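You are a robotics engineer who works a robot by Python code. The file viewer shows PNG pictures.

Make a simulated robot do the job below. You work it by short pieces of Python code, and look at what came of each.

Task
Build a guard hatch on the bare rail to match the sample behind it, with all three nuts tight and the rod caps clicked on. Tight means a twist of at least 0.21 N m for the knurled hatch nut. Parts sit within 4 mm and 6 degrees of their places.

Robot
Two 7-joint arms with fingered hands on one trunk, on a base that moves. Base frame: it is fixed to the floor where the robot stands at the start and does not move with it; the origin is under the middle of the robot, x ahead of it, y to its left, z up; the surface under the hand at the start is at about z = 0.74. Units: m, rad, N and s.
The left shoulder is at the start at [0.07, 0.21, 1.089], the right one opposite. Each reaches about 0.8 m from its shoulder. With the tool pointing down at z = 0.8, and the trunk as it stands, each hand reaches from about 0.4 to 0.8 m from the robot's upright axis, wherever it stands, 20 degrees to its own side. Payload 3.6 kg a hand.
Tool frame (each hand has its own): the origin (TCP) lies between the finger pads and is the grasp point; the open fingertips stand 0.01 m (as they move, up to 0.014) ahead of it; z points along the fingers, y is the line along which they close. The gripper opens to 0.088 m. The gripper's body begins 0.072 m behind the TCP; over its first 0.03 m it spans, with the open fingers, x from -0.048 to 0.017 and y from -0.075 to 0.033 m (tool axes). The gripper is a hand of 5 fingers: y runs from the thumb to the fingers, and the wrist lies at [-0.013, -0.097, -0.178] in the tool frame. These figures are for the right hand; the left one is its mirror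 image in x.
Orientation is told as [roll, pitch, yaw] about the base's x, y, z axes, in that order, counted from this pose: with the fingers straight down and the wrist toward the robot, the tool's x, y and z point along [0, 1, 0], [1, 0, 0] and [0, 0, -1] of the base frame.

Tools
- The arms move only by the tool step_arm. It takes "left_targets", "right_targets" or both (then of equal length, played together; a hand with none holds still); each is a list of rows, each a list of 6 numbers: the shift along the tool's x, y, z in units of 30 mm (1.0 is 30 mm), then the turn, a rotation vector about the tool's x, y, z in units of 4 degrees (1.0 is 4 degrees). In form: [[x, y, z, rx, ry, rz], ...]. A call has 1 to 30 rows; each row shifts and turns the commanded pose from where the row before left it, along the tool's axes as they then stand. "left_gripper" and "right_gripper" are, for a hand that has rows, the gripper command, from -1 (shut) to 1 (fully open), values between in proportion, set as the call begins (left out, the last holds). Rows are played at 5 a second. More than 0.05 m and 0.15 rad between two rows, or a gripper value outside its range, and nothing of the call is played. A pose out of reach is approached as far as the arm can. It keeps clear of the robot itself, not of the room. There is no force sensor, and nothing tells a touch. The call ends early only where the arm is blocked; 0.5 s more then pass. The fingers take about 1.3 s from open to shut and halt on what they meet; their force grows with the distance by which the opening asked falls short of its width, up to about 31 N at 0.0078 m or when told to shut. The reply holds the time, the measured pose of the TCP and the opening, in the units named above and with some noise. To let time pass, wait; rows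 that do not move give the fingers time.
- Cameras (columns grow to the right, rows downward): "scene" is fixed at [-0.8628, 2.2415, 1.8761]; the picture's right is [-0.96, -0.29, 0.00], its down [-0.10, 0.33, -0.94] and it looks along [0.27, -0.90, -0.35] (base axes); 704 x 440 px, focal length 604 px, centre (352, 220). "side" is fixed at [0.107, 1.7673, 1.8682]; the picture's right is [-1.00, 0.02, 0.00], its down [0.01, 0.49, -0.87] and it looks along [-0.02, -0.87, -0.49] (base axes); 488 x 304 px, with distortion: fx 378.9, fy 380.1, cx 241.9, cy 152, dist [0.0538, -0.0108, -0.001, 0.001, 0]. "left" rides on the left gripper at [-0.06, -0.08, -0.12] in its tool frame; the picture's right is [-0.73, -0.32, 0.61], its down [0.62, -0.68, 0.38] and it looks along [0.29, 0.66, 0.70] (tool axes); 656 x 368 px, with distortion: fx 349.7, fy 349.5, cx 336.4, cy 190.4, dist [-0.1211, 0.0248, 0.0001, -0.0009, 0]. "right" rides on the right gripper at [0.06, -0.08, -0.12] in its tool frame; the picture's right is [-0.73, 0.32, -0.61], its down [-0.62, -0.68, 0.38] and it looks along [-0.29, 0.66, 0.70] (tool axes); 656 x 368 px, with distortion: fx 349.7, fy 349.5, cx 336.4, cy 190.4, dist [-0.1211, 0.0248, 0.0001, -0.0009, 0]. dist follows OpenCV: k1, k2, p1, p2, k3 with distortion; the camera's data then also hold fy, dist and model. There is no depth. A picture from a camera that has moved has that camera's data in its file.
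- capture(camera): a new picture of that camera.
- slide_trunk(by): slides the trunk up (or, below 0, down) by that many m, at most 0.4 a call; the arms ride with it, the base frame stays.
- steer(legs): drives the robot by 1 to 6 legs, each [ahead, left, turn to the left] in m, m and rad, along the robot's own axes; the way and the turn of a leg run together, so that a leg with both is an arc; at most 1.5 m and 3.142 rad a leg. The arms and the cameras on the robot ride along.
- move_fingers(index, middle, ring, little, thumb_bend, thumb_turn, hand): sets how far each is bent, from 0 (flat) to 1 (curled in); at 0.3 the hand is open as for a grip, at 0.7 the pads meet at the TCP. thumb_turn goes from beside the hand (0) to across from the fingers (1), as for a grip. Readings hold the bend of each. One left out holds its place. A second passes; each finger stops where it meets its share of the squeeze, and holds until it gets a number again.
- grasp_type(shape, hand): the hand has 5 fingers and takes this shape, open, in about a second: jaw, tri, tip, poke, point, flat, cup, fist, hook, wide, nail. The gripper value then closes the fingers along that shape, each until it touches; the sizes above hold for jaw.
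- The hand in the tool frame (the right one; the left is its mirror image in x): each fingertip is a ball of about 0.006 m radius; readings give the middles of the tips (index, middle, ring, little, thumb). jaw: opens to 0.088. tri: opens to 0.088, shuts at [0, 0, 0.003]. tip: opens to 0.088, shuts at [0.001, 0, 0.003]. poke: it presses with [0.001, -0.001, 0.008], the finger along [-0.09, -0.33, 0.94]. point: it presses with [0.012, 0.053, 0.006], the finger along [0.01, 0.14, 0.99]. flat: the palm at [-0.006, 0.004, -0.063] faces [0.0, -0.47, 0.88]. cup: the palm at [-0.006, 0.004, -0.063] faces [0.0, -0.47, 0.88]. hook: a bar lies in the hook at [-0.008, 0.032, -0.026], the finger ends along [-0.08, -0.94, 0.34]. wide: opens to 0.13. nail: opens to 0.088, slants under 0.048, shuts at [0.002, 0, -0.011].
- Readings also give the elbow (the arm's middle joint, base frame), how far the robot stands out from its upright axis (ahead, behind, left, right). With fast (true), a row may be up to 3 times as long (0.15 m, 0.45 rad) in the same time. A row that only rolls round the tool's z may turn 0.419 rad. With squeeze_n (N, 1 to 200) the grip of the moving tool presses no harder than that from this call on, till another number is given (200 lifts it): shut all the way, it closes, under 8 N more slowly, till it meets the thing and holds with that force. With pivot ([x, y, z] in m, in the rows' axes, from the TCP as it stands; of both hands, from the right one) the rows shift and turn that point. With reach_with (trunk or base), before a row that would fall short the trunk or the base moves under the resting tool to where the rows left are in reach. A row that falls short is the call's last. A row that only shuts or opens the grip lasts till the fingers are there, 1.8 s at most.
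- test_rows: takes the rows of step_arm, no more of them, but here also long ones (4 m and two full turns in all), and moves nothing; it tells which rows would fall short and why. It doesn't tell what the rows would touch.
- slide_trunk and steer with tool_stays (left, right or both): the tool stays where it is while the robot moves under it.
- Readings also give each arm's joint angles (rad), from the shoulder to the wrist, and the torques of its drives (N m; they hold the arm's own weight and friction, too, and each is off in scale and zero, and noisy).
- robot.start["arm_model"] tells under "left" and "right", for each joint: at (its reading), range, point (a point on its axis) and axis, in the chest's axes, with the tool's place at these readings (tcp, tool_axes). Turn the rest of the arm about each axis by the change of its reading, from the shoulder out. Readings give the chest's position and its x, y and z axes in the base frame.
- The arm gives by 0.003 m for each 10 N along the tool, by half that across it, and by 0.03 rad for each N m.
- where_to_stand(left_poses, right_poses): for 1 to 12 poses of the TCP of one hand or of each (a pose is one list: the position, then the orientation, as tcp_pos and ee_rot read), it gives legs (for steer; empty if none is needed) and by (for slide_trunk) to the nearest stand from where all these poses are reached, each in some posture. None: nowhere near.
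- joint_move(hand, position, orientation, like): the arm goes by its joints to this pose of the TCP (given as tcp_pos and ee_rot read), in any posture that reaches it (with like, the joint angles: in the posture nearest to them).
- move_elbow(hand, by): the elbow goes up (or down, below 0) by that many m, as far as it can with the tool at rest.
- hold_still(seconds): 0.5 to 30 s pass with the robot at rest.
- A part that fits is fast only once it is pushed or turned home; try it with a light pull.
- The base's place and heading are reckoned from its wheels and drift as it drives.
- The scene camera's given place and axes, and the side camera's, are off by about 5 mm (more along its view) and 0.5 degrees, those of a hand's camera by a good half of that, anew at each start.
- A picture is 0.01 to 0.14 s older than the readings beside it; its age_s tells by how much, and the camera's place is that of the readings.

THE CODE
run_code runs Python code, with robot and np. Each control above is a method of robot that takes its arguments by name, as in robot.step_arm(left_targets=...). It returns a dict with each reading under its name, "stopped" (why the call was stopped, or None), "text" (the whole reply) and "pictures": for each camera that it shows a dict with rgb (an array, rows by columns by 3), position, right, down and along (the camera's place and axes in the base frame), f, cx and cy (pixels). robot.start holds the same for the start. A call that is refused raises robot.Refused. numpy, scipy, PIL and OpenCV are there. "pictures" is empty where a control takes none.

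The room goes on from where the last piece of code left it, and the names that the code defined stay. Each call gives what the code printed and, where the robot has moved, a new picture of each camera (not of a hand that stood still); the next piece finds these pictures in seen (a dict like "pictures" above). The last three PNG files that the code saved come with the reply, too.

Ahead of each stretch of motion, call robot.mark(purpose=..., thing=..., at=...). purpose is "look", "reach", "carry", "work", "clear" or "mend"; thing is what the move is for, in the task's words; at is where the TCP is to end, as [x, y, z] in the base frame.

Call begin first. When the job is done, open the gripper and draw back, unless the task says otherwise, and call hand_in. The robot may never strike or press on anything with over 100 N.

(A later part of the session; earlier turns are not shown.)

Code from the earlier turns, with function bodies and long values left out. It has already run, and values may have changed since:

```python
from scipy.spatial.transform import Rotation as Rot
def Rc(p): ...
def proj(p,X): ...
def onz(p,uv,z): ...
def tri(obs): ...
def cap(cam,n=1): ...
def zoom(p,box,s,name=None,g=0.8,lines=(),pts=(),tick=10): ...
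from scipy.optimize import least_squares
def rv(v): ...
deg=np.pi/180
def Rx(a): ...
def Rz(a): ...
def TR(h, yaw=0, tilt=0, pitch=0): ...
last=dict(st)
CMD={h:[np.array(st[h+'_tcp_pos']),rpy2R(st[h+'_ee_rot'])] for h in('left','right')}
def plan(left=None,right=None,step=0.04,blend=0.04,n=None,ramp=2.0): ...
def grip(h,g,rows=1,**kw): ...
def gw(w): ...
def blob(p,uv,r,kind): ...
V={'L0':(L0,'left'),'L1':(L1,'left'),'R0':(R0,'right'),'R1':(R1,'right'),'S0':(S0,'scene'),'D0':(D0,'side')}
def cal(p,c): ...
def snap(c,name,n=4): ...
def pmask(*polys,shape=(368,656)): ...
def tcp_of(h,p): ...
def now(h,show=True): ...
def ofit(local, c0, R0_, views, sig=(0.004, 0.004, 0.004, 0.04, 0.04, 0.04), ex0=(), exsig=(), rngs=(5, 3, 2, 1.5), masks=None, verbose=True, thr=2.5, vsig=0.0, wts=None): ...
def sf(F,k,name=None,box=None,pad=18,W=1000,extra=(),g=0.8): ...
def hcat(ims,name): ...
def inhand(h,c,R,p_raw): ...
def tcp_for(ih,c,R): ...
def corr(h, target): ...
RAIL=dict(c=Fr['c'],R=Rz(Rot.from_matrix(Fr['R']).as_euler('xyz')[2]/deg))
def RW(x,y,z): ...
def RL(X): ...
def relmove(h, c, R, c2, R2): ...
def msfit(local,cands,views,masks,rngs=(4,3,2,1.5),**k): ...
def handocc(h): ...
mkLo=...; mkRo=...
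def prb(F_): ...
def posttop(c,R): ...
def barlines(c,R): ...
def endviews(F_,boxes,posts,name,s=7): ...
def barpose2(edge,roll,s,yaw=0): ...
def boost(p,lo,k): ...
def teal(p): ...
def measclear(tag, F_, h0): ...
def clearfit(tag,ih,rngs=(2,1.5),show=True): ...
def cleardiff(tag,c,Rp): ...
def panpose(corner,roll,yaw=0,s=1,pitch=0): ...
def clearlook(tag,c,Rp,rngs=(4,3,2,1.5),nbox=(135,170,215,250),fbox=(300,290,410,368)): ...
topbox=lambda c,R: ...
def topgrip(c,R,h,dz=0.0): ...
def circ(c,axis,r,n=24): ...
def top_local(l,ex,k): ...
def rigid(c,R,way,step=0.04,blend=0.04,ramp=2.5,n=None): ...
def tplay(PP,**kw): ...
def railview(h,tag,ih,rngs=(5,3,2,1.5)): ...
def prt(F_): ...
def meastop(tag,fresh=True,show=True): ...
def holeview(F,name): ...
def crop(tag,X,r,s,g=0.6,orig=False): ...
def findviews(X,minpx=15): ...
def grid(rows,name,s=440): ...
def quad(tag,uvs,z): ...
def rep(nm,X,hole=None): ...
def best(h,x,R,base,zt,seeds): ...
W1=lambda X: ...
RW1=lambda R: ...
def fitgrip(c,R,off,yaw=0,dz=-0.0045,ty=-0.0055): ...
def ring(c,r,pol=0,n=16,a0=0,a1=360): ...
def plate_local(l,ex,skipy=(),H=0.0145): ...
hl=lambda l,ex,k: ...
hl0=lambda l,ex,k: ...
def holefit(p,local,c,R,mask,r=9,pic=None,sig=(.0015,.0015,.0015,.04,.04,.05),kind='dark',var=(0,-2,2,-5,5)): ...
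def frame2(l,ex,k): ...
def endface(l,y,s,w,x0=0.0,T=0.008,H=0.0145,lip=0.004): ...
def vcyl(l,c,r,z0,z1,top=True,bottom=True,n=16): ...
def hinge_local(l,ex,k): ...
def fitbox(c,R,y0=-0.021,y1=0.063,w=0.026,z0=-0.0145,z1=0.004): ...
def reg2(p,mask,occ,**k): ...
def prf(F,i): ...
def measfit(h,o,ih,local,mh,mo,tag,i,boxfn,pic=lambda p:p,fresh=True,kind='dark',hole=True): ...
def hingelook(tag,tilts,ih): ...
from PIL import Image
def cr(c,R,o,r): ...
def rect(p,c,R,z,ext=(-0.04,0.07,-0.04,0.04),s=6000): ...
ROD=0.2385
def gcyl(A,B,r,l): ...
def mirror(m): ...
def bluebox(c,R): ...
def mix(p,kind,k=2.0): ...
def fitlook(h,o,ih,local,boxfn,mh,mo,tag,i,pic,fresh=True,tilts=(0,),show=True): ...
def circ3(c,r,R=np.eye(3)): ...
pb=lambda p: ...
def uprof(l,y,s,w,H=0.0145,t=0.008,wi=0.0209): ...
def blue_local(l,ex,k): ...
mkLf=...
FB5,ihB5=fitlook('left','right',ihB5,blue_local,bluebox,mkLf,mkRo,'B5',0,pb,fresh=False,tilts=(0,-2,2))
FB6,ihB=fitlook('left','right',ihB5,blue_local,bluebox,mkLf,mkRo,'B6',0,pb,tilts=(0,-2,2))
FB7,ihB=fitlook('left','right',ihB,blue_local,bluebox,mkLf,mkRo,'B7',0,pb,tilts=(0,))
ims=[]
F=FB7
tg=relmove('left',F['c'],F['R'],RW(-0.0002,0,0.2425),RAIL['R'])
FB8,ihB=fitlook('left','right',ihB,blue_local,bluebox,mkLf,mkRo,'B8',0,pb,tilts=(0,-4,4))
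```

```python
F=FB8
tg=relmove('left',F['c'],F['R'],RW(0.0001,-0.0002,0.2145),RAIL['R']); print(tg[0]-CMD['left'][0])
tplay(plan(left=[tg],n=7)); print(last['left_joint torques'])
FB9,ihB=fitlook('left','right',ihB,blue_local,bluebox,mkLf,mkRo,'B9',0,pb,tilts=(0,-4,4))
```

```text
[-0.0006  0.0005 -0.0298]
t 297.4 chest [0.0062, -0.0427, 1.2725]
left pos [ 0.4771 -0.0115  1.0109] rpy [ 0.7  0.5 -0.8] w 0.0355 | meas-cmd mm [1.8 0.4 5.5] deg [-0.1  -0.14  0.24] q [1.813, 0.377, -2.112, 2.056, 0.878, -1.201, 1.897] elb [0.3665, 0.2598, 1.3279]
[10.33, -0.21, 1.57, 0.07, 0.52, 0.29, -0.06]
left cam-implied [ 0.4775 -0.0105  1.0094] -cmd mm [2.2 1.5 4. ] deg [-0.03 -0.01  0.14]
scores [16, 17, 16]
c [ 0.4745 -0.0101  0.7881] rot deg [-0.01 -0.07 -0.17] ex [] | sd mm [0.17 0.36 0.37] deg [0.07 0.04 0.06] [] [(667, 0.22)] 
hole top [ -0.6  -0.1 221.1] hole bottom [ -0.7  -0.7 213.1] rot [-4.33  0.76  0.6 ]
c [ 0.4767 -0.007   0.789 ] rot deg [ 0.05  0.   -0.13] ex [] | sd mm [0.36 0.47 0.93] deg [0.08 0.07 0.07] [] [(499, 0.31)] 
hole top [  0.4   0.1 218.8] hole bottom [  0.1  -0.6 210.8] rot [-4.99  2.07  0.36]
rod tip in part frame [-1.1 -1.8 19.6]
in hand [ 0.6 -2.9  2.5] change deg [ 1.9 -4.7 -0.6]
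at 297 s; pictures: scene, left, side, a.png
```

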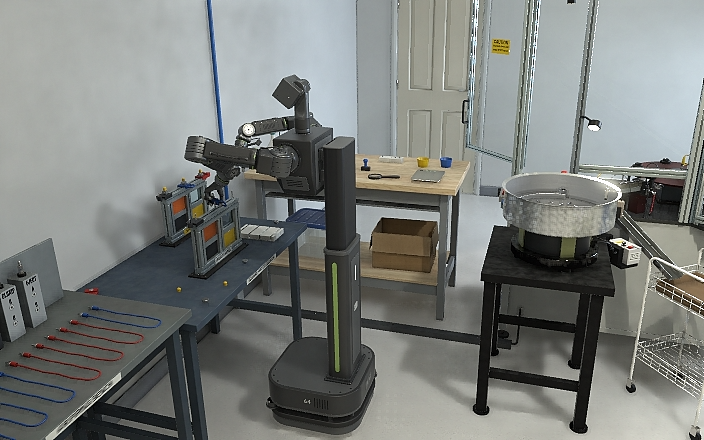

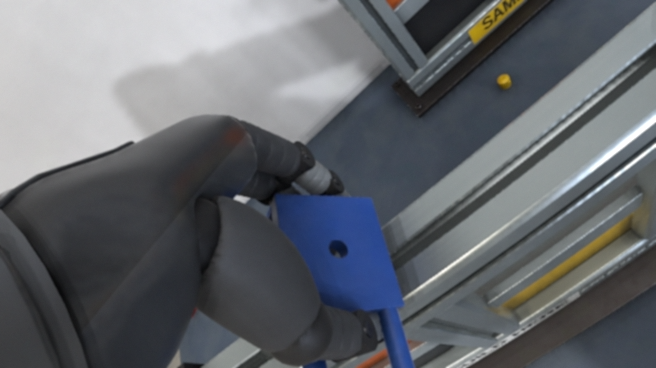

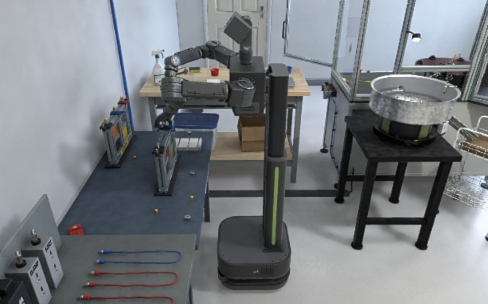

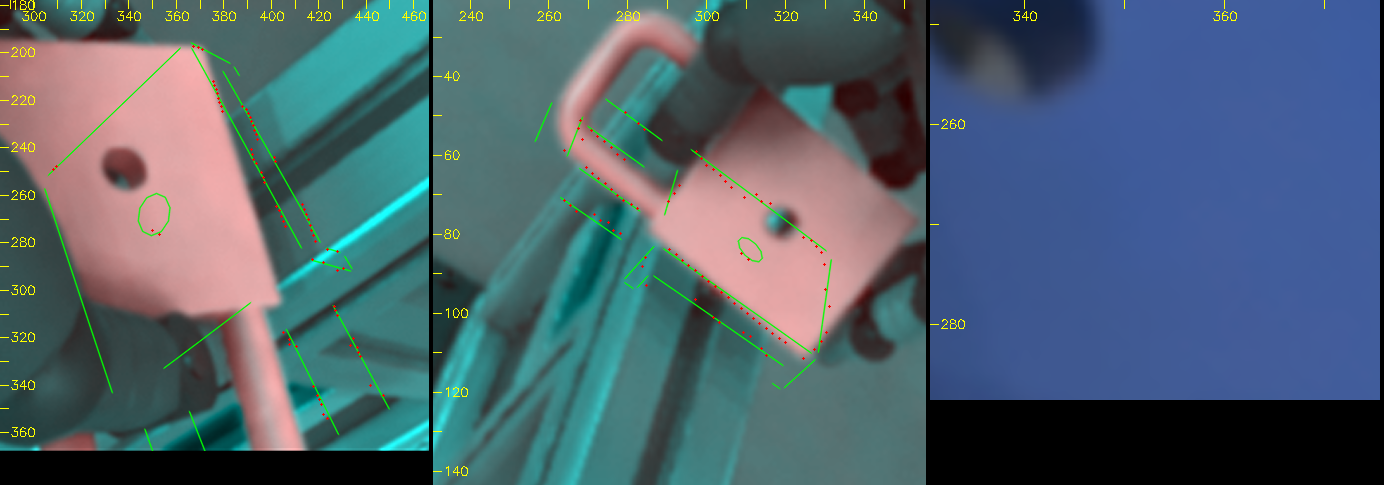

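```python
q=FB9['q']; q2=FB9['q2']
c1,e=tri([(q,blob(q,(338,248.5),11,'dark')),(q2,(319,77))]); print(RL(c1),e)
mk0=pmask([(0,200),(130,135),(195,108),(250,112),(312,142),(346,182),(346,192),(270,192),(262,215),(322,296),(330,308),(380,310),(380,350),(350,368),(0,368)])
F=msfit(blue_local,[(c1,RAIL['R']@Rx(a)) for a in (30,38,46,54)],[pb(q),pb(q2)],[mk0,mkRo],sig=(.002,.002,.002,.08,.08,.08),vsig=0.0005,rngs=(8,5,3,2,1.5),thr=1.5); prf(F,0)
print('rod tip in part frame',np.round(F['R'].T@(RW(0,0,ROD)-F['c'])*1e3,1))
x,R=tcp_of('left',V['B9l'][0]); x=x+(q['position']-cal(*V['B9l'])['position'])
for t in np.array(last['left_fingertips'])[[0,1,4]]: print(np.round(F['R'].T@(x+R@t-F['c'])*1e3,1),np.round(RL(x+R@t)*1e3,1))
tip=[circ3(RW(0,0,ROD),0.0021),circ3(RW(0,0,ROD-0.001),0.003)]
hcat([sf(F,0,W=520,g=1.0),zoom(q2,(250,10,380,130),5,lines=tip),zoom(q,(320,230,360,270),11,lines=tip)],'a.png'); FB9b=F
```

```text
[-0.0003 -0.007   0.2363] [array([0.6, 0.5]), array([ 0.3, -0. ])]
scores [114, 118, 124, 188]
hole top [ -0.1 -10.5 238.2] hole bottom [ -0.1  -3.7 234.2] rot [59.49  2.56 -1.79]
rod tip in part frame [-0.2  5.6 -9. ]
[ 30.4 -15.4 -12.2] [ 29.4  -8.8 217.5]
[ 18.1  -5.2 -24.3] [ 17.8   7.2 220.6]
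[-23.8 -11.3 -21.1] [-24.4   2.7 218.9]
at 297 s; pictures: a.png
```

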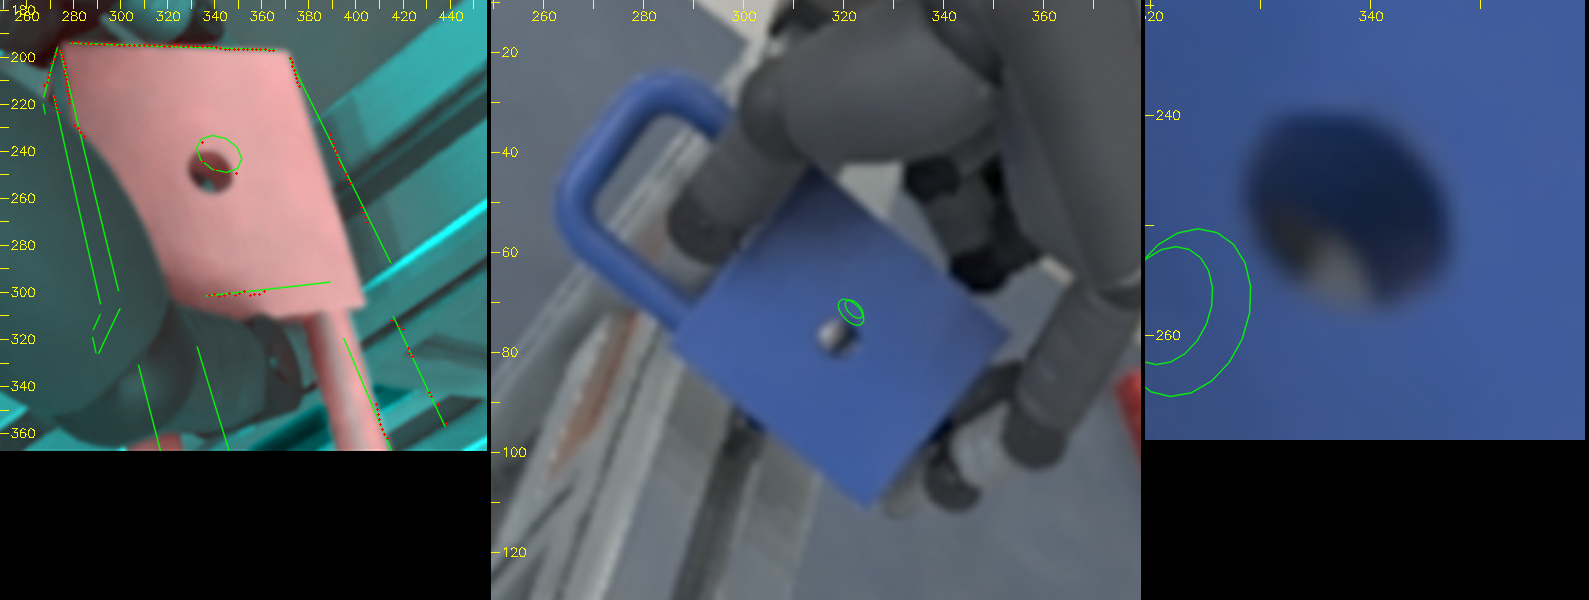

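```python
def pose_pts(obs,c0,R0_):
    def res(u):
        R=rv(u[3:])@R0_; c=c0+u[:3]
        return np.concatenate([proj(p,c+R@np.array(X))[0]-np.array(uv) for p,X,uv in obs])
    s=least_squares(res,np.zeros(6),x_scale=[.001]*3+[.05]*3); print('res',np.round(s.fun,1))
    return c0+s.x[:3],rv(s.x[3:])@R0_
w,hy=0.0246,0.022
c,R=pose_pts([(q,(w,hy,0),(275,196)),(q,(w,-hy,0),(372,198)),(q,(-w,-hy,0),(403,305)),(q,(0,0,0),(338,248.5)),(q2,(w,hy,0),(353.5,76)),(q2,(w,-hy,0),(325,112)),(q2,(-w,-hy,0),(285.5,78)),(q2,(0,0,0),(319,77))],c1,RAIL['R']@Rx(50))
F=ofit(blue_local,c,R,[pb(q),pb(q2)],masks=[mk0,mkRo],sig=(.001,.001,.001,.03,.03,.03),vsig=0.0005,rngs=(3,2,1.5),thr=1.5); prf(F,0)
print('rod tip in part frame',np.round(F['R'].T@(RW(0,0,ROD)-F['c'])*1e3,1))
x,R=tcp_of('left',V['B9l'][0]); x=x+(q['position']-cal(*V['B9l'])['position'])
for t in np.array(last['left_fingertips'])[[0,1,4]]: print(np.round(F['R'].T@(x+R@t-F['c'])*1e3,1),np.round(RL(x+R@t)*1e3,1))
print(last['left_fingertips'],last['left_bend'])
hcat([sf(F,0,W=520,g=1.0),sf(F,1,W=520,g=1.0),zoom(q2,(300,55,340,95),11,lines=tip)],'a.png'); FB9b=F
ps=cap('side',8); pc=cap('scene',8)
hcat([zoom(ps,(130,90,200,160),9),zoom(pc,(170,160,250,240),8)],'b.png')
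```

```text
res [-0.4 -0.5 -0.2 -0.2  0.8  0.5 -0.7  0.7  0.5  0.8 -0.4 -0.3 -0.5  0.8  0.6  0.6]
c [ 0.4744 -0.0152  1.0241] rot deg [ 59.37  -3.29 -12.27] ex [] | sd mm [0.4  0.44 0.43] deg [0.46 0.5  0.28] [] [(189, 0.16), (157, 0.3)] ('voff', array([ 0.2, -0.1,  0.1, -0.4, -0.1,  0. ]))
hole top [  0.1  -6.7 235.6] hole bottom [  1.8   0.  231.6] rot [ 59.37  -3.29 -12.1 ]
rod tip in part frame [-1.3  5.8 -4.1]
[ 28.1 -15.  -13.6] [ 29.4  -8.8 217.5]
[ 13.5  -4.8 -22.9] [ 17.8   7.2 220.6]
[-26.8 -11.1 -11.2] [-24.4   2.7 218.9]
[[-0.0081, 0.0262, 0.0035], [0.0078, 0.0143, 0.0007], [0.0221, -0.0038, -0.0551], [0.031, -0.0055, -0.0596], [0.0027, -0.0278, 0.0028]] [0.51, 0.65, 1.0, 1.0, 0.55, 1.0]
at 297 s; pictures: a.png, b.png
```

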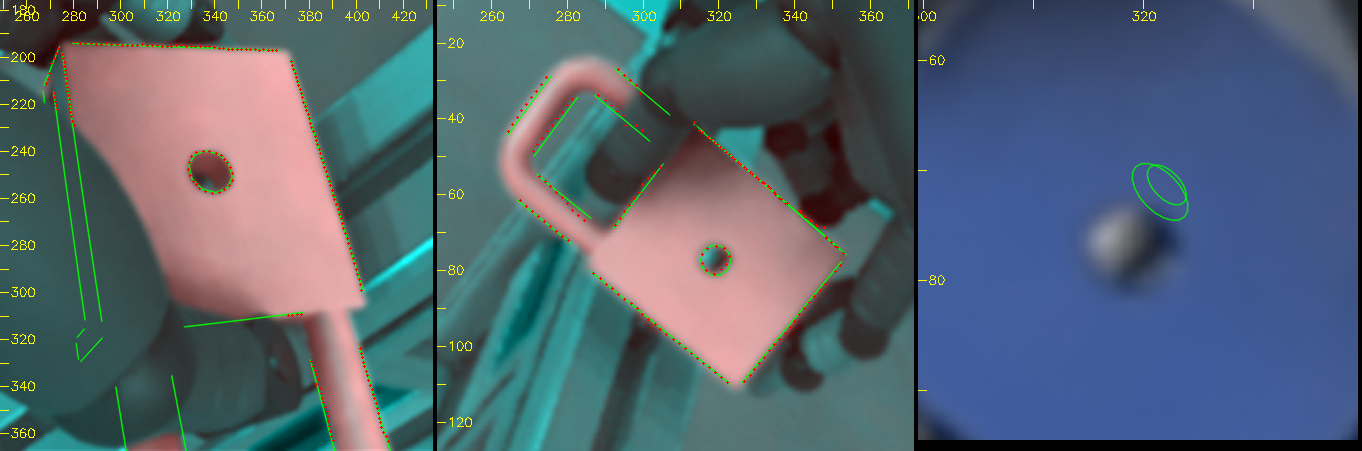

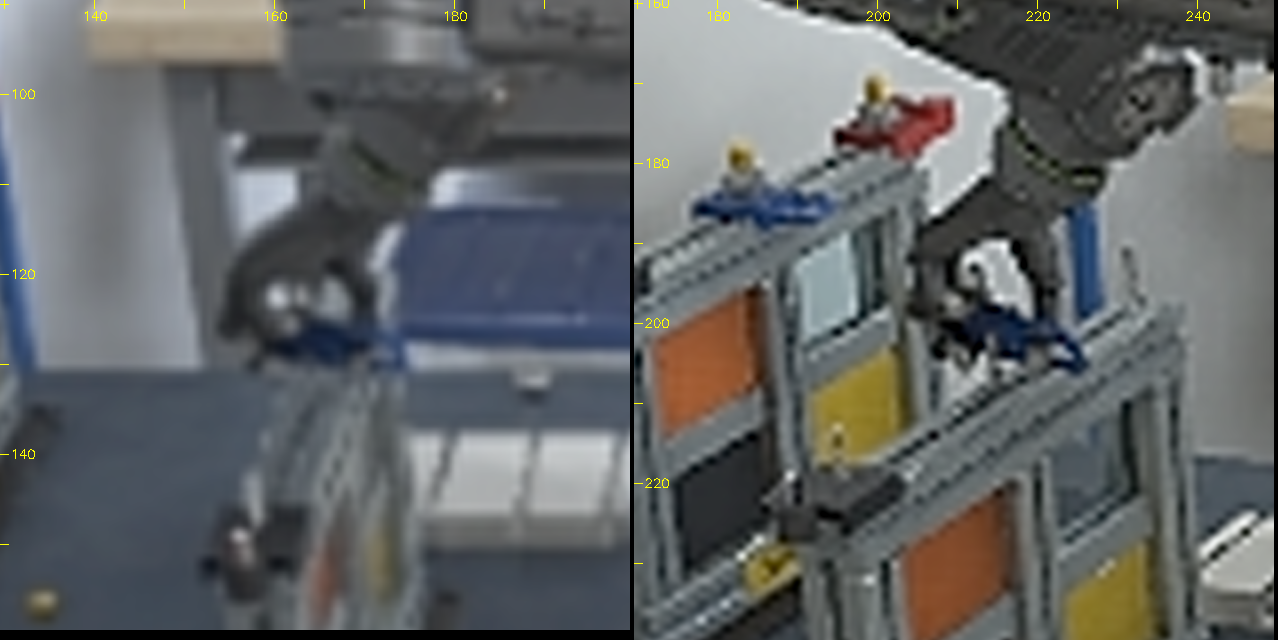

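```python
robot.mark(purpose='mend',thing='blue handle',at=[0.36,0.09,0.76])
pL=cal(*V['B9l']); qq=FB9['q']; dR=Rc(qq).T@Rc(pL)
ihB9=inhand('left',pL['position']+dR.T@(FB9b['c']-qq['position']),dR.T@FB9b['R'],V['B9l'][0])
x0,R0c=CMD['left']
tplay(plan(left=[(x0+[0,-0.001,0.012],R0c),(x0+[0,-0.004,0.055],R0c)],n=6,blend=0.005)); print(last['left_joint torques'],last['left_fingertips'])
pl=snap('left','B10l',n=8); p=snap('right','B10r',n=8)
hcat([zoom(pl,(240,160,460,368),3),zoom(p,(260,0,420,110),5)],'a.png')
```

```text
t 299.0 chest [0.0077, -0.0437, 1.2727]
left pos [ 0.4762 -0.0142  1.0595] rpy [ 0.9  0.7 -0.9] w 0.0349 | meas-cmd mm [ 0.9  1.7 -0.9] deg [0.01 0.09 0.12] q [1.92, 0.4, -2.04, 2.091, 1.025, -1.232, 1.827] elb [0.3548, 0.2638, 1.3597]
[18.65, 0.8, 5.88, -0.82, -0.3, -0.19, 0.02] [[-0.0084, 0.0267, 0.0038], [0.0078, 0.0143, 0.0007], [0.0221, -0.0038, -0.0551], [0.031, -0.0055, -0.0596], [-0.0014, -0.0281, 0.0016]]
at 299 s; pictures: scene, left, side, a.png
```

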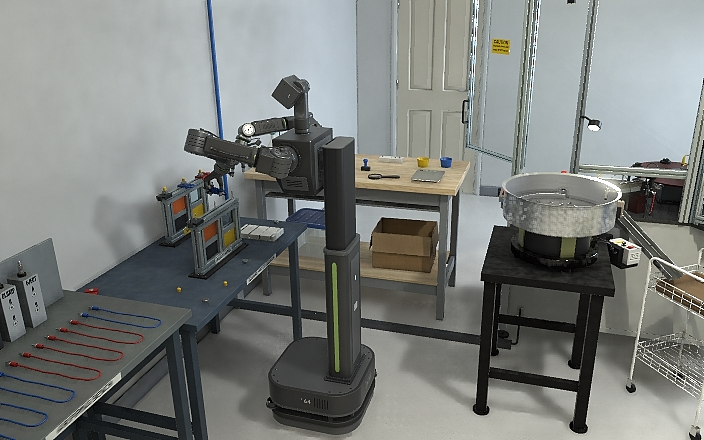

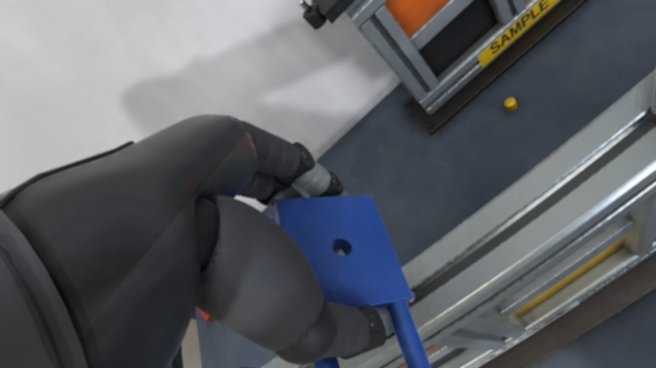

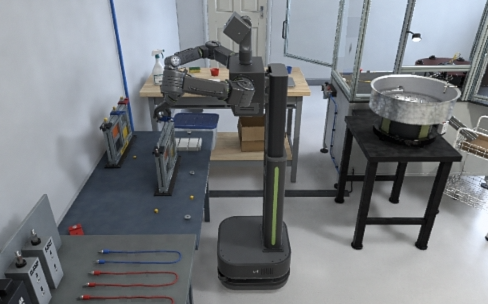

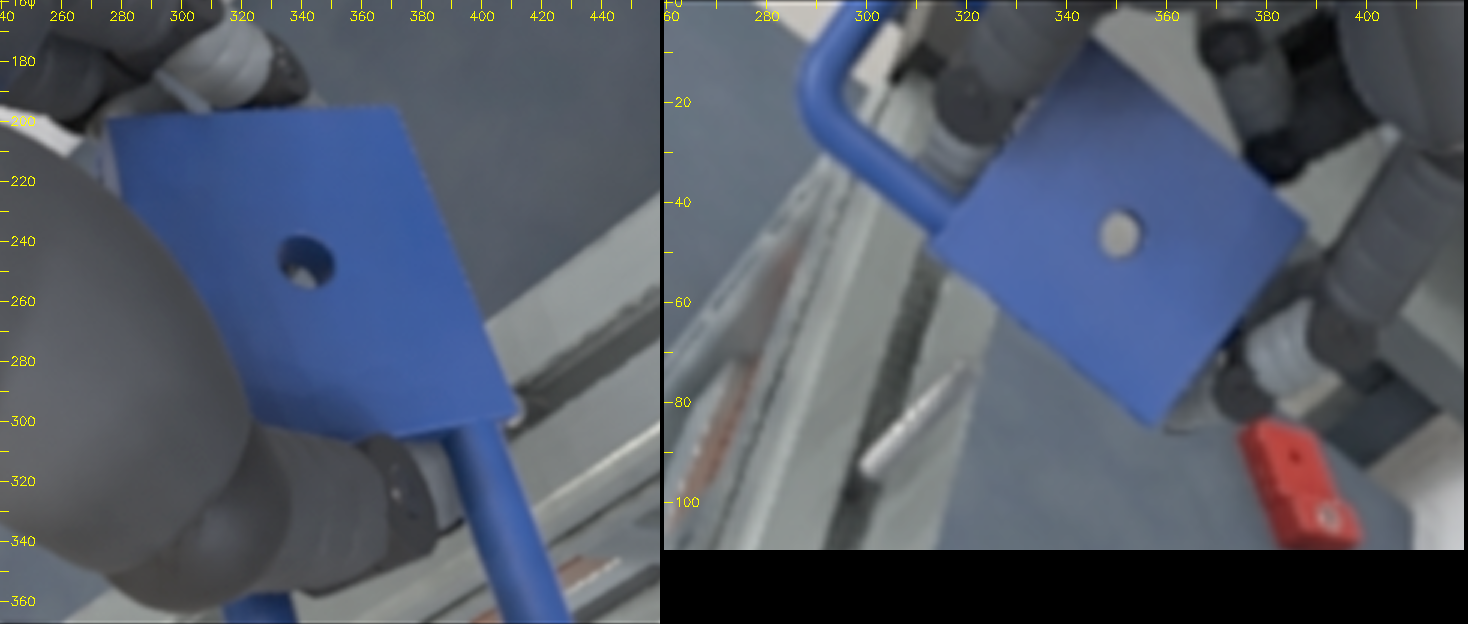

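```python
pl=cal(*V['B10l']); p=cal(*V['B10r']); x,R=tcp_of('left',V['B10l'][0])
q,_=reg2(pl,mk0,[bluebox(x+R@ihB9[0],R@ihB9[1])]); q2,_=reg2(p,mkRo,handocc('left')+[bluebox(x+R@ihB9[0],R@ihB9[1])])
c,Rf=pose_pts([(q,(w,hy,0),(276.5,199)),(q,(w,-hy,0),(372,195.5)),(q,(-w,-hy,0),(413,297)),(q,(0,0,0),(341.5,247)),(q2,(w,hy,0),(388.5,45)),(q2,(w,-hy,0),(357,85.5)),(q2,(-w,-hy,0),(312.5,47.5)),(q2,(0,0,0),(351,46.5))],x+R@ihB9[0],R@ihB9[1])
F=ofit(blue_local,c,Rf,[pb(q),pb(q2)],masks=[mk0,mkRo],sig=(.001,.001,.001,.03,.03,.03),vsig=0.0005,rngs=(3,2,1.5),thr=1.5); prf(F,0)
dR=Rc(q).T@Rc(pl); ihB10=inhand('left',pl['position']+dR.T@(F['c']-q['position']),dR.T@F['R'],V['B10l'][0]); print(ihB10[0])
corners=np.array([(sx*w,sy*hy,z) for sx in(1,-1) for sy in(1,-1) for z in(0,-0.0145)]+[(-0.055,s*0.016,-0.008) for s in(1,-1)])
tips=np.array(last['left_fingertips'])
for tl in (25,30,35,40,45):
    Rt=TR('left',0,tl); P=(ihB10[0]+corners@ihB10[1].T)@Rt.T
    print(tl,'part rot',np.round(Rot.from_matrix(Rt@ihB10[1]).as_euler('xyz')/deg,1),'corner z',np.round(P[[1,3,5,7,9],2]*1e3,1),'tip z',np.round((tips@Rt.T)[:,2]*1e3-6,1),'hole',np.round(Rt@ihB10[0]*1e3,1))
pB=cal(*V['B5r'])
for uv in [(135.5,144),(183,45),(216,2)]: print(onz(q2,uv,0.755))
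print(uv:=proj(q2,[[0.36,0.09,0.741]]))
Image.fromarray(zoom(q2,(0,0,330,260),3,pts=[[0.36,0.09,0.741]])).save('a.png')
```

```text
c [ 0.4747 -0.0116  0.7905] rot deg [-0.02 -0.12 -0.13] ex [] | sd mm [0.18 0.38 0.48] deg [0.08 0.05 0.05] [] [(720, 0.25)] 
c [ 0.4757 -0.0067  0.7902] rot deg [ 0.08  0.07 -0.2 ] ex [] | sd mm [0.28 0.47 0.77] deg [0.07 0.07 0.05] [] [(664, 0.29)] 
res [-1.7 -0.4  0.6  0.1  0.3  0.5 -0.5 -0.8 -0.9  0.4 -1.2 -0.2 -0.3  1.2 -0.4  0.3]
c [ 0.4748 -0.0197  1.0721] rot deg [55.71 -2.55 -7.72] ex [] | sd mm [0.38 0.44 0.41] deg [0.46 0.4  0.22] [] [(202, 0.22), (163, 0.25)] ('voff', array([-0.1,  0. , -0.4,  0.1, -0.1,  0.4]))
hole top [  0.5 -11.1 283.6] hole bottom [  1.6  -4.6 279.1] rot [55.71 -2.55 -7.55]
[-0.0076 -0.0028 -0.0143]
25 part rot [30.  -6.  -4.7] corner z [17.2 -4.7 12.  -9.8 -4.4] tip z [-5.9 -9.9 34.6 34.9 -6.9] hole [-2.8 -0.8 16.2]
30 part rot [25.  -6.4 -4.2] corner z [15.1 -3.4  9.6 -8.9 -3.9] tip z [ -5.1 -10.5  30.7  30.1  -6.7] hole [-2.8  0.6 16.2]
35 part rot [20.  -6.7 -3.6] corner z [12.9 -2.1  7.1 -7.8 -3.3] tip z [ -4.3 -11.   26.5  25.   -6.5] hole [-2.8  2.  16.1]
40 part rot [14.9 -7.  -3. ] corner z [10.5 -0.7  4.5 -6.7 -2.6] tip z [ -3.5 -11.5  22.   19.7  -6.3] hole [-2.8  3.4 15.8]
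45 part rot [ 9.9 -7.2 -2.4] corner z [ 8.1  0.6  2.  -5.6 -2. ] tip z [ -2.7 -12.   17.3  14.2  -6.1] hole [-2.8  4.7 15.5]
[ 0.35   -0.0096  0.755 ]
[0.3297 0.2089 0.755 ]
[0.3327 0.3667 0.755 ]
[[168.6241 104.5982]]
at 299 s; pictures: a.png
```

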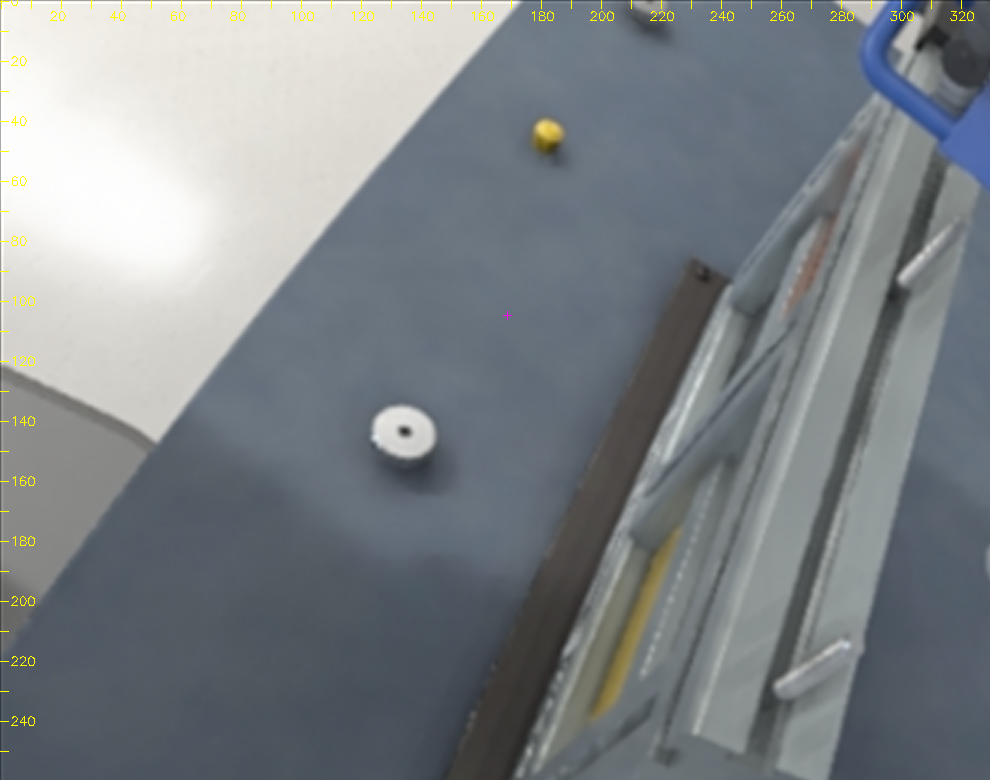

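```python
x0,R0c=CMD['left']
xd=np.array([0.368,0.085,0.7545])
PP=plan(left=[(np.array([0.385,0.02,1.055]),TR('left',0,8)),(np.array([0.372,0.07,0.90]),TR('left',0,25)),(xd+[0,0,0.03],TR('left',0,30)),(xd,TR('left',0,30))])
print(len(PP['left'])); tplay(PP); print(last['left_joint torques']); now('left')
pl=snap('left','B11l',n=4)
```

```text
13
t 302.8 chest [0.0075, -0.0424, 1.273]
left pos [0.37   0.0864 0.7524] rpy [-30.1   0.1  -0.1] w 0.0349 | meas-cmd mm [ 2.   1.4 -2.1] deg [-0.08  0.11 -0.06] q [0.82, 0.862, -2.009, 1.787, -0.588, -0.607, 2.578] elb [0.2282, 0.3846, 1.1133]
[11.59, 4.04, 3.49, 3.42, -0.21, -0.2, 0.02]
left cam-implied [0.3697 0.0869 0.7543] -cmd mm [ 1.7  1.9 -0.2] deg [-0.15  0.18 -0.02]
at 303 s; pictures: scene, left, side
```

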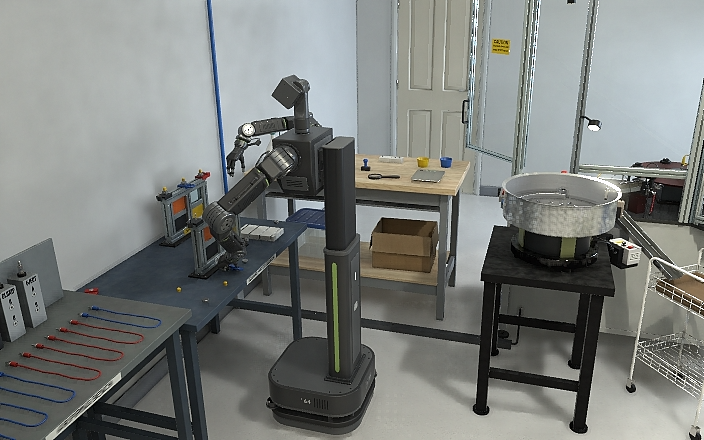

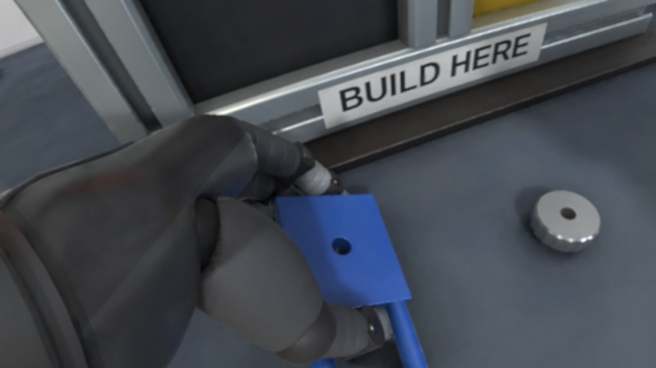

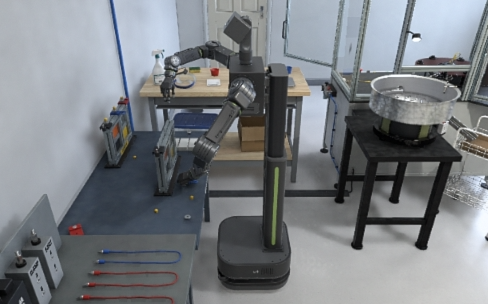

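```python
grip('left',gw(0.058)); print(last['left_fingertips'])
pl=snap('left','B12l',n=8); p=snap('right','B12r',n=6)
hcat([zoom(pl,(240,160,460,368),3),zoom(p,(120,40,220,130),6)],'a.png')
```

```text
t 304.4 chest [0.0075, -0.0424, 1.273]
left pos [0.3702 0.0864 0.7525] rpy [-30.1   0.1   0.1] w 0.0575 | meas-cmd mm [ 2.2  1.4 -2. ] deg [-0.08  0.11  0.06] q [0.82, 0.862, -2.009, 1.787, -0.588, -0.607, 2.578] elb [0.2282, 0.3846, 1.1133]
[[-0.0069, 0.0353, 0.0031], [0.0076, 0.0353, 0.0033], [0.0214, -0.0057, -0.0468], [0.0306, -0.0067, -0.0526], [0.0005, -0.0366, 0.0012]]
at 304 s; pictures: scene, left, side, a.png
```

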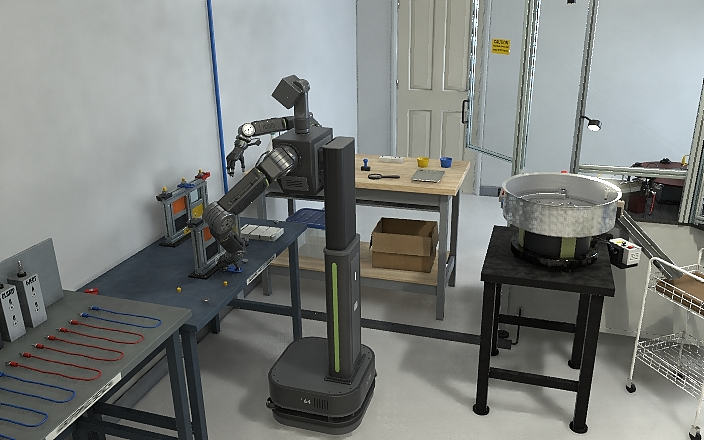

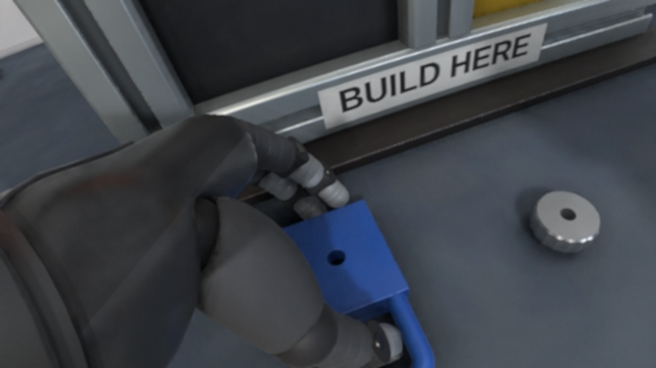

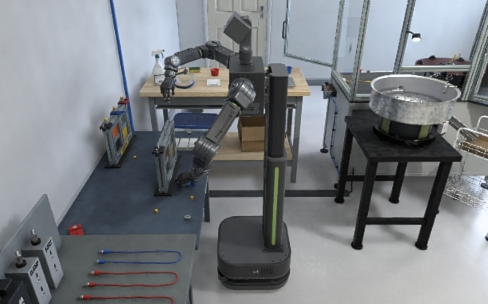

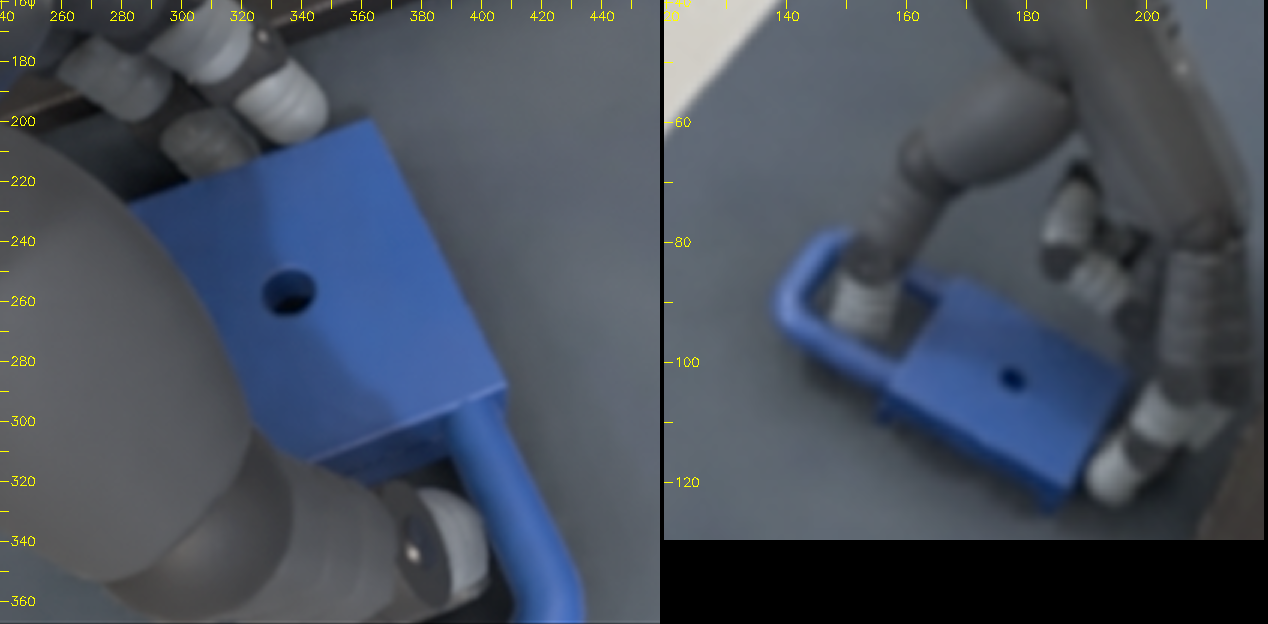

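```python
c0=onz(pl,(336,257.5),0.7555); a=onz(pl,(364,200),0.7555)-onz(pl,(408.5,287.5),0.7555); yaw=np.arctan2(a[1],a[0])/deg; print(c0,yaw)
F=ofit(blue_local,c0,Rz(yaw),[pb(pl)],masks=[mkLo],sig=(.002,.002,.002,.01,.01,.04),rngs=(4,3,2,1.5),thr=1.5); FB12=F
x,R=tcp_of('left',V['B12l'][0])
for t in np.array(last['left_fingertips'])[[0,1,4]]: print(np.round(F['R'].T@(x+R@t-F['c'])*1e3,1))
hcat([sf(F,0,W=600,g=1.0)],'a.png')
```

```text
[0.3722 0.0903 0.7555] -0.5091425344808924
c [0.3721 0.0903 0.7561] rot deg [-0.01 -0.02 -0.38] ex [] | sd mm [0.64 0.21 1.03] deg [0.56 0.56 0.18] [] [(98, 0.08)] 
[ 33.2 -10.7  -1. ]
[33.1  1.8 -8.4]
[-38.8  -3.8  -2.8]
at 304 s; pictures: a.png
```

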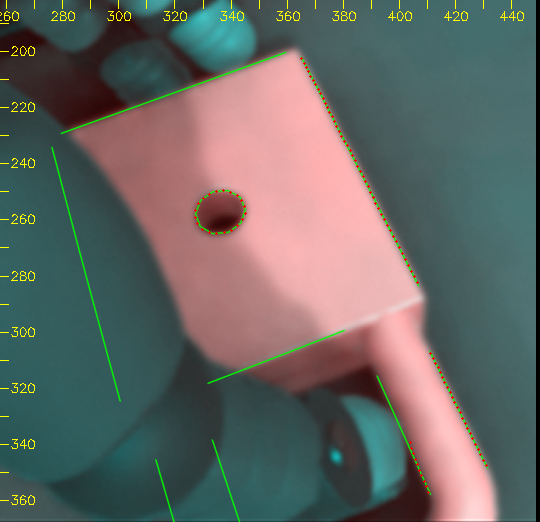

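```python
G=fitgrip(F['c'],Rz(-0.38),(0,0),dz=-0.0078,ty=-0.001); G=(G[0]+[0,-0.0004,0],G[1]); print(G[0])
tg=corr('left',G); print(tg[0])
mid=((tg[0]+CMD['left'][0])/2+[0,0,0.0015],TR('left',0,12))
tplay(plan(left=[mid,tg],n=6,blend=0.002)); print(last['left_joint torques']); now('left')
pl=snap('left','B13l',n=8)
F=ofit(blue_local,FB12['c'],FB12['R'],[pb(pl)],masks=[mkLo],sig=(.002,.002,.002,.01,.01,.04),rngs=(5,3,2,1.5),thr=1.5); FB13=F
x,R=tcp_of('left',V['B13l'][0])
for t in np.array(last['left_fingertips'])[[0,1,4]]: print(np.round(F['R'].T@(x+R@t-F['c'])*1e3,1))
hcat([sf(F,0,W=600,g=1.0)],'a.png')
```

```text
[0.3731 0.0899 0.7513]
[0.3712 0.088  0.7514]
t 306.1 chest [0.0077, -0.0425, 1.2719]
left pos [0.3736 0.0897 0.7487] rpy [ 0.1 -0.3 -0.3] w 0.0574 | meas-cmd mm [ 2.4  1.7 -2.7] deg [-0.03 -0.12  0.03] q [1.005, 0.618, -2.187, 1.868, -0.037, -1.166, 2.07] elb [0.2884, 0.3241, 1.1187]
[13.38, 1.72, 3.28, 3.5, -0.25, -0.24, 0.05]
left cam-implied [0.3745 0.0893 0.7501] -cmd mm [ 3.3  1.3 -1.2] deg [-0.01 -0.16  0.02]
c [0.3729 0.0898 0.7564] rot deg [ 0.3  -0.03 -0.44] ex [] | sd mm [0.52 0.25 0.75] deg [0.42 0.52 0.21] [] [(174, 0.12)] 
[36.9 -7.4 -9.1]
[36.9  7.1 -9.4]
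[-35.   -0.1  -7.6]
at 306 s; pictures: scene, left, side, a.png
```

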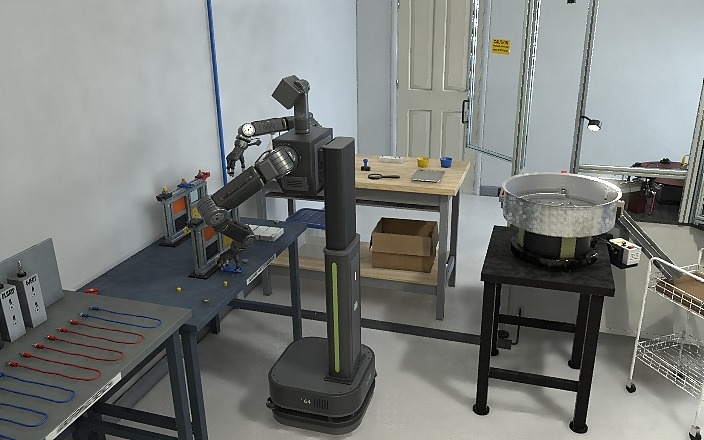

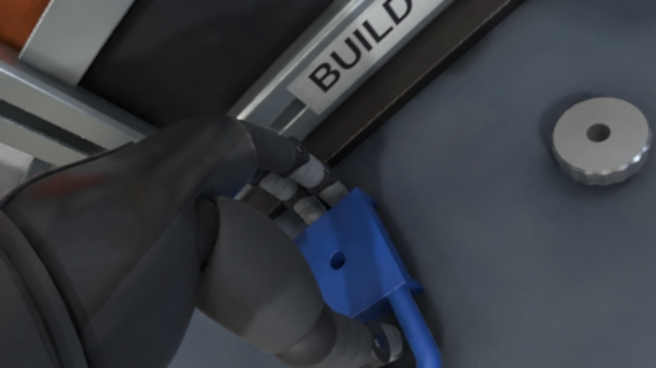

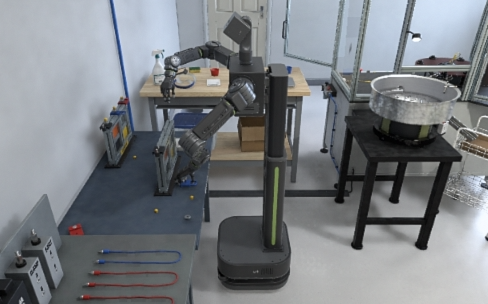

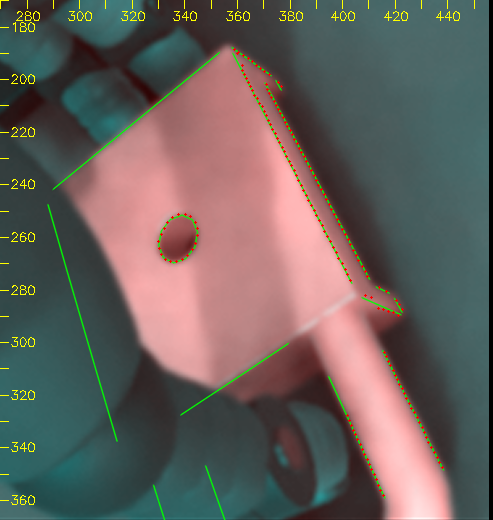

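```python
grip('left',-1,squeeze_n=20); now('left')
pl=snap('left','B14l',n=8)
F=msfit(blue_local,[(FB13['c']+[d,0,0],FB13['R']) for d in(0,-0.003)],[pb(pl)],[mkLo],sig=(.002,.002,.002,.03,.03,.04),rngs=(5,3,2,1.5),thr=1.5); FB14=F; print(F['c'],Rot.from_matrix(F['R']).as_euler('xyz')/deg)
x,R=tcp_of('left',V['B14l'][0])
for t in np.array(last['left_fingertips'])[[0,1,4]]: print(np.round(F['R'].T@(x+R@t-F['c'])*1e3,1))
ihB=inhand('left',F['c'],F['R'],V['B14l'][0]); print(ihB[0])
hcat([sf(F,0,W=600,g=1.0)],'a.png')
```

```text
t 307.3 chest [0.0077, -0.0423, 1.272]
left pos [0.3736 0.0897 0.7488] rpy [ 0.1 -0.2 -0.3] w 0.0426 | meas-cmd mm [ 2.4  1.7 -2.6] deg [-0.03 -0.01  0.03] q [1.005, 0.618, -2.187, 1.868, -0.037, -1.164, 2.07] elb [0.2882, 0.3281, 1.1146]
left cam-implied [0.3746 0.0893 0.7502] -cmd mm [ 3.4  1.3 -1.2] deg [-0.06 -0.12  0.04]
scores [155, 157]
[0.3736 0.0899 0.7569] [ 0.6646 -0.1204 -0.2837]
[28.6 -8.1 -9.8]
[28.5  7.3 -9.9]
[-27.   -0.3  -8.4]
[ 0.0005 -0.0009 -0.0067]
at 307 s; pictures: scene, left, side, a.png
```

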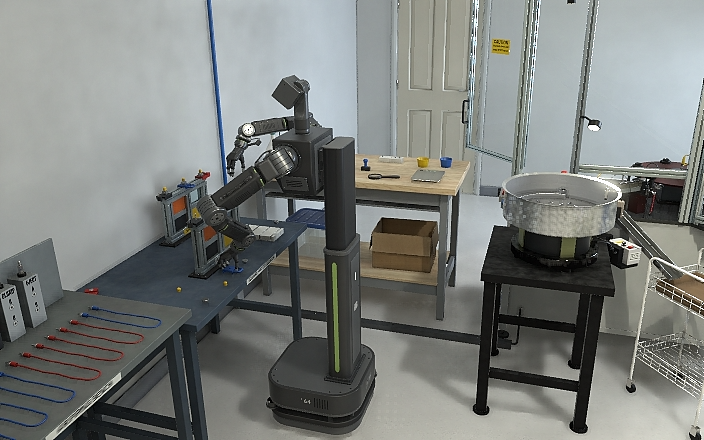

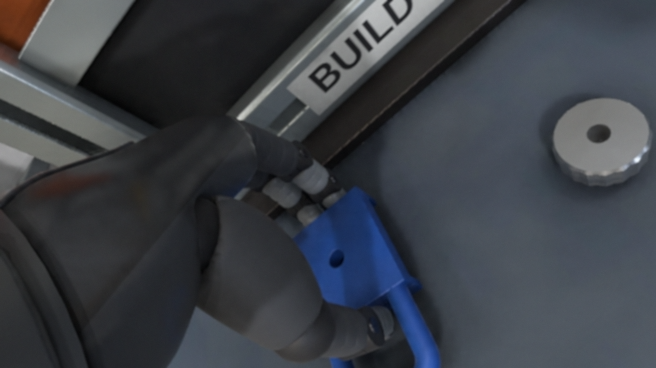

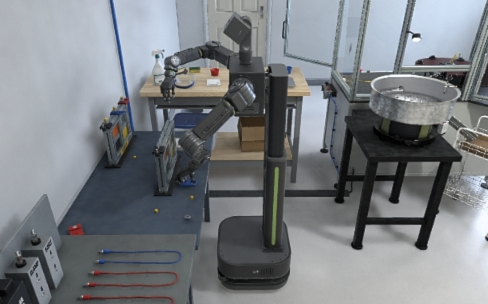

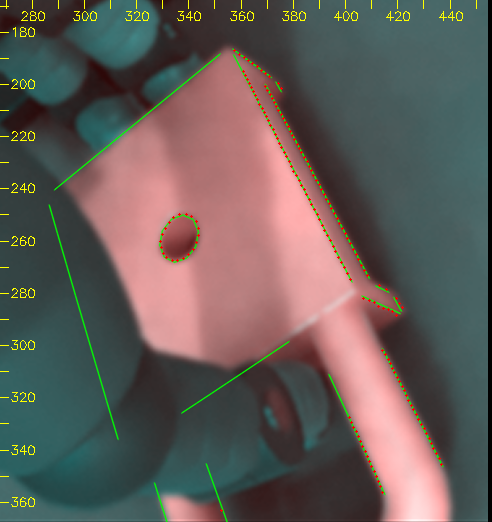

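```python
robot.mark(purpose='carry',thing='blue handle',at=[0.475,-0.009,0.99])
x0,R0c=CMD['left']
xt,Rt=tcp_for(ihB,RW(0,0,0.255),RAIL['R']); xt=xt-[0.0015,0.002,0]; print(xt)
PP=plan(left=[(x0+[0,0,0.05],R0c),(np.array([0.385,0.02,1.065]),Rt),(xt+[0,0,0.028],Rt),(xt,Rt)],blend=0.03)
print(len(PP['left'])); print(np.round([p[0] for p in PP['left'][-7:]],3)); tplay(PP); tqL=np.array(last['left_joint torques']); print(tqL)
mkLf=pmask([(0,200),(130,135),(195,108),(250,112),(312,142),(340,178),(343,192),(285,238),(322,296),(350,305),(392,304),(402,330),(398,352),(350,368),(0,368)])
FB15,ihB=fitlook('left','right',ihB,blue_local,bluebox,mkLf,mkRo,'B15',0,pb,tilts=(0,-3,3))
```

```text
[ 0.4737 -0.0112  1.0367]
14
[[ 0.382  0.036  1.004]
 [ 0.384  0.027  1.04 ]
 [ 0.398  0.016  1.062]
 [ 0.43   0.004  1.065]
 [ 0.465 -0.008  1.064]
 [ 0.474 -0.011  1.046]
 [ 0.474 -0.011  1.037]]
t 311.3 chest [0.0081, -0.0426, 1.2727]
left pos [ 0.4751 -0.0086  1.0335] rpy [-0.7 -0.1 -0.2] w 0.0391 | meas-cmd mm [ 1.4  2.6 -3.2] deg [-0.17  0.05 -0.01] q [1.923, 0.382, -2.142, 2.107, 0.935, -1.162, 1.943] elb [0.3532, 0.2617, 1.3594]
[18.52  1.26  5.28 -0.51 -0.39 -0.17  0.06]
left cam-implied [ 0.476  -0.0104  1.0351] -cmd mm [ 2.3  0.7 -1.6] deg [-0.1   0.08 -0.12]
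scores [168, 167, 164]
c [ 0.4745 -0.0119  0.7902] rot deg [ 0.02 -0.1  -0.27] ex [] | sd mm [0.19 0.39 0.46] deg [0.08 0.05 0.06] [] [(669, 0.23)] 
hole top [  1.1   2.3 250.4] hole bottom [  1.2   2.1 242.4] rot [-1.46 -0.56 -0.26]
c [ 0.4767 -0.0063  0.7904] rot deg [ 0.03  0.03 -0.15] ex [] | sd mm [0.4  0.49 0.99] deg [0.08 0.07 0.07] [] [(468, 0.32)] 
hole top [  0.9   2.3 250.6] hole bottom [  0.9   2.1 242.6] rot [-1.79 -0.46 -0.27]
rod tip in part frame [ -0.9  -1.9 -12.2]
in hand [ 0.6 -0.9 -5.6] change deg [-0.6 -1.7  0.3]
at 311 s; pictures: scene, left, side, a.png
```

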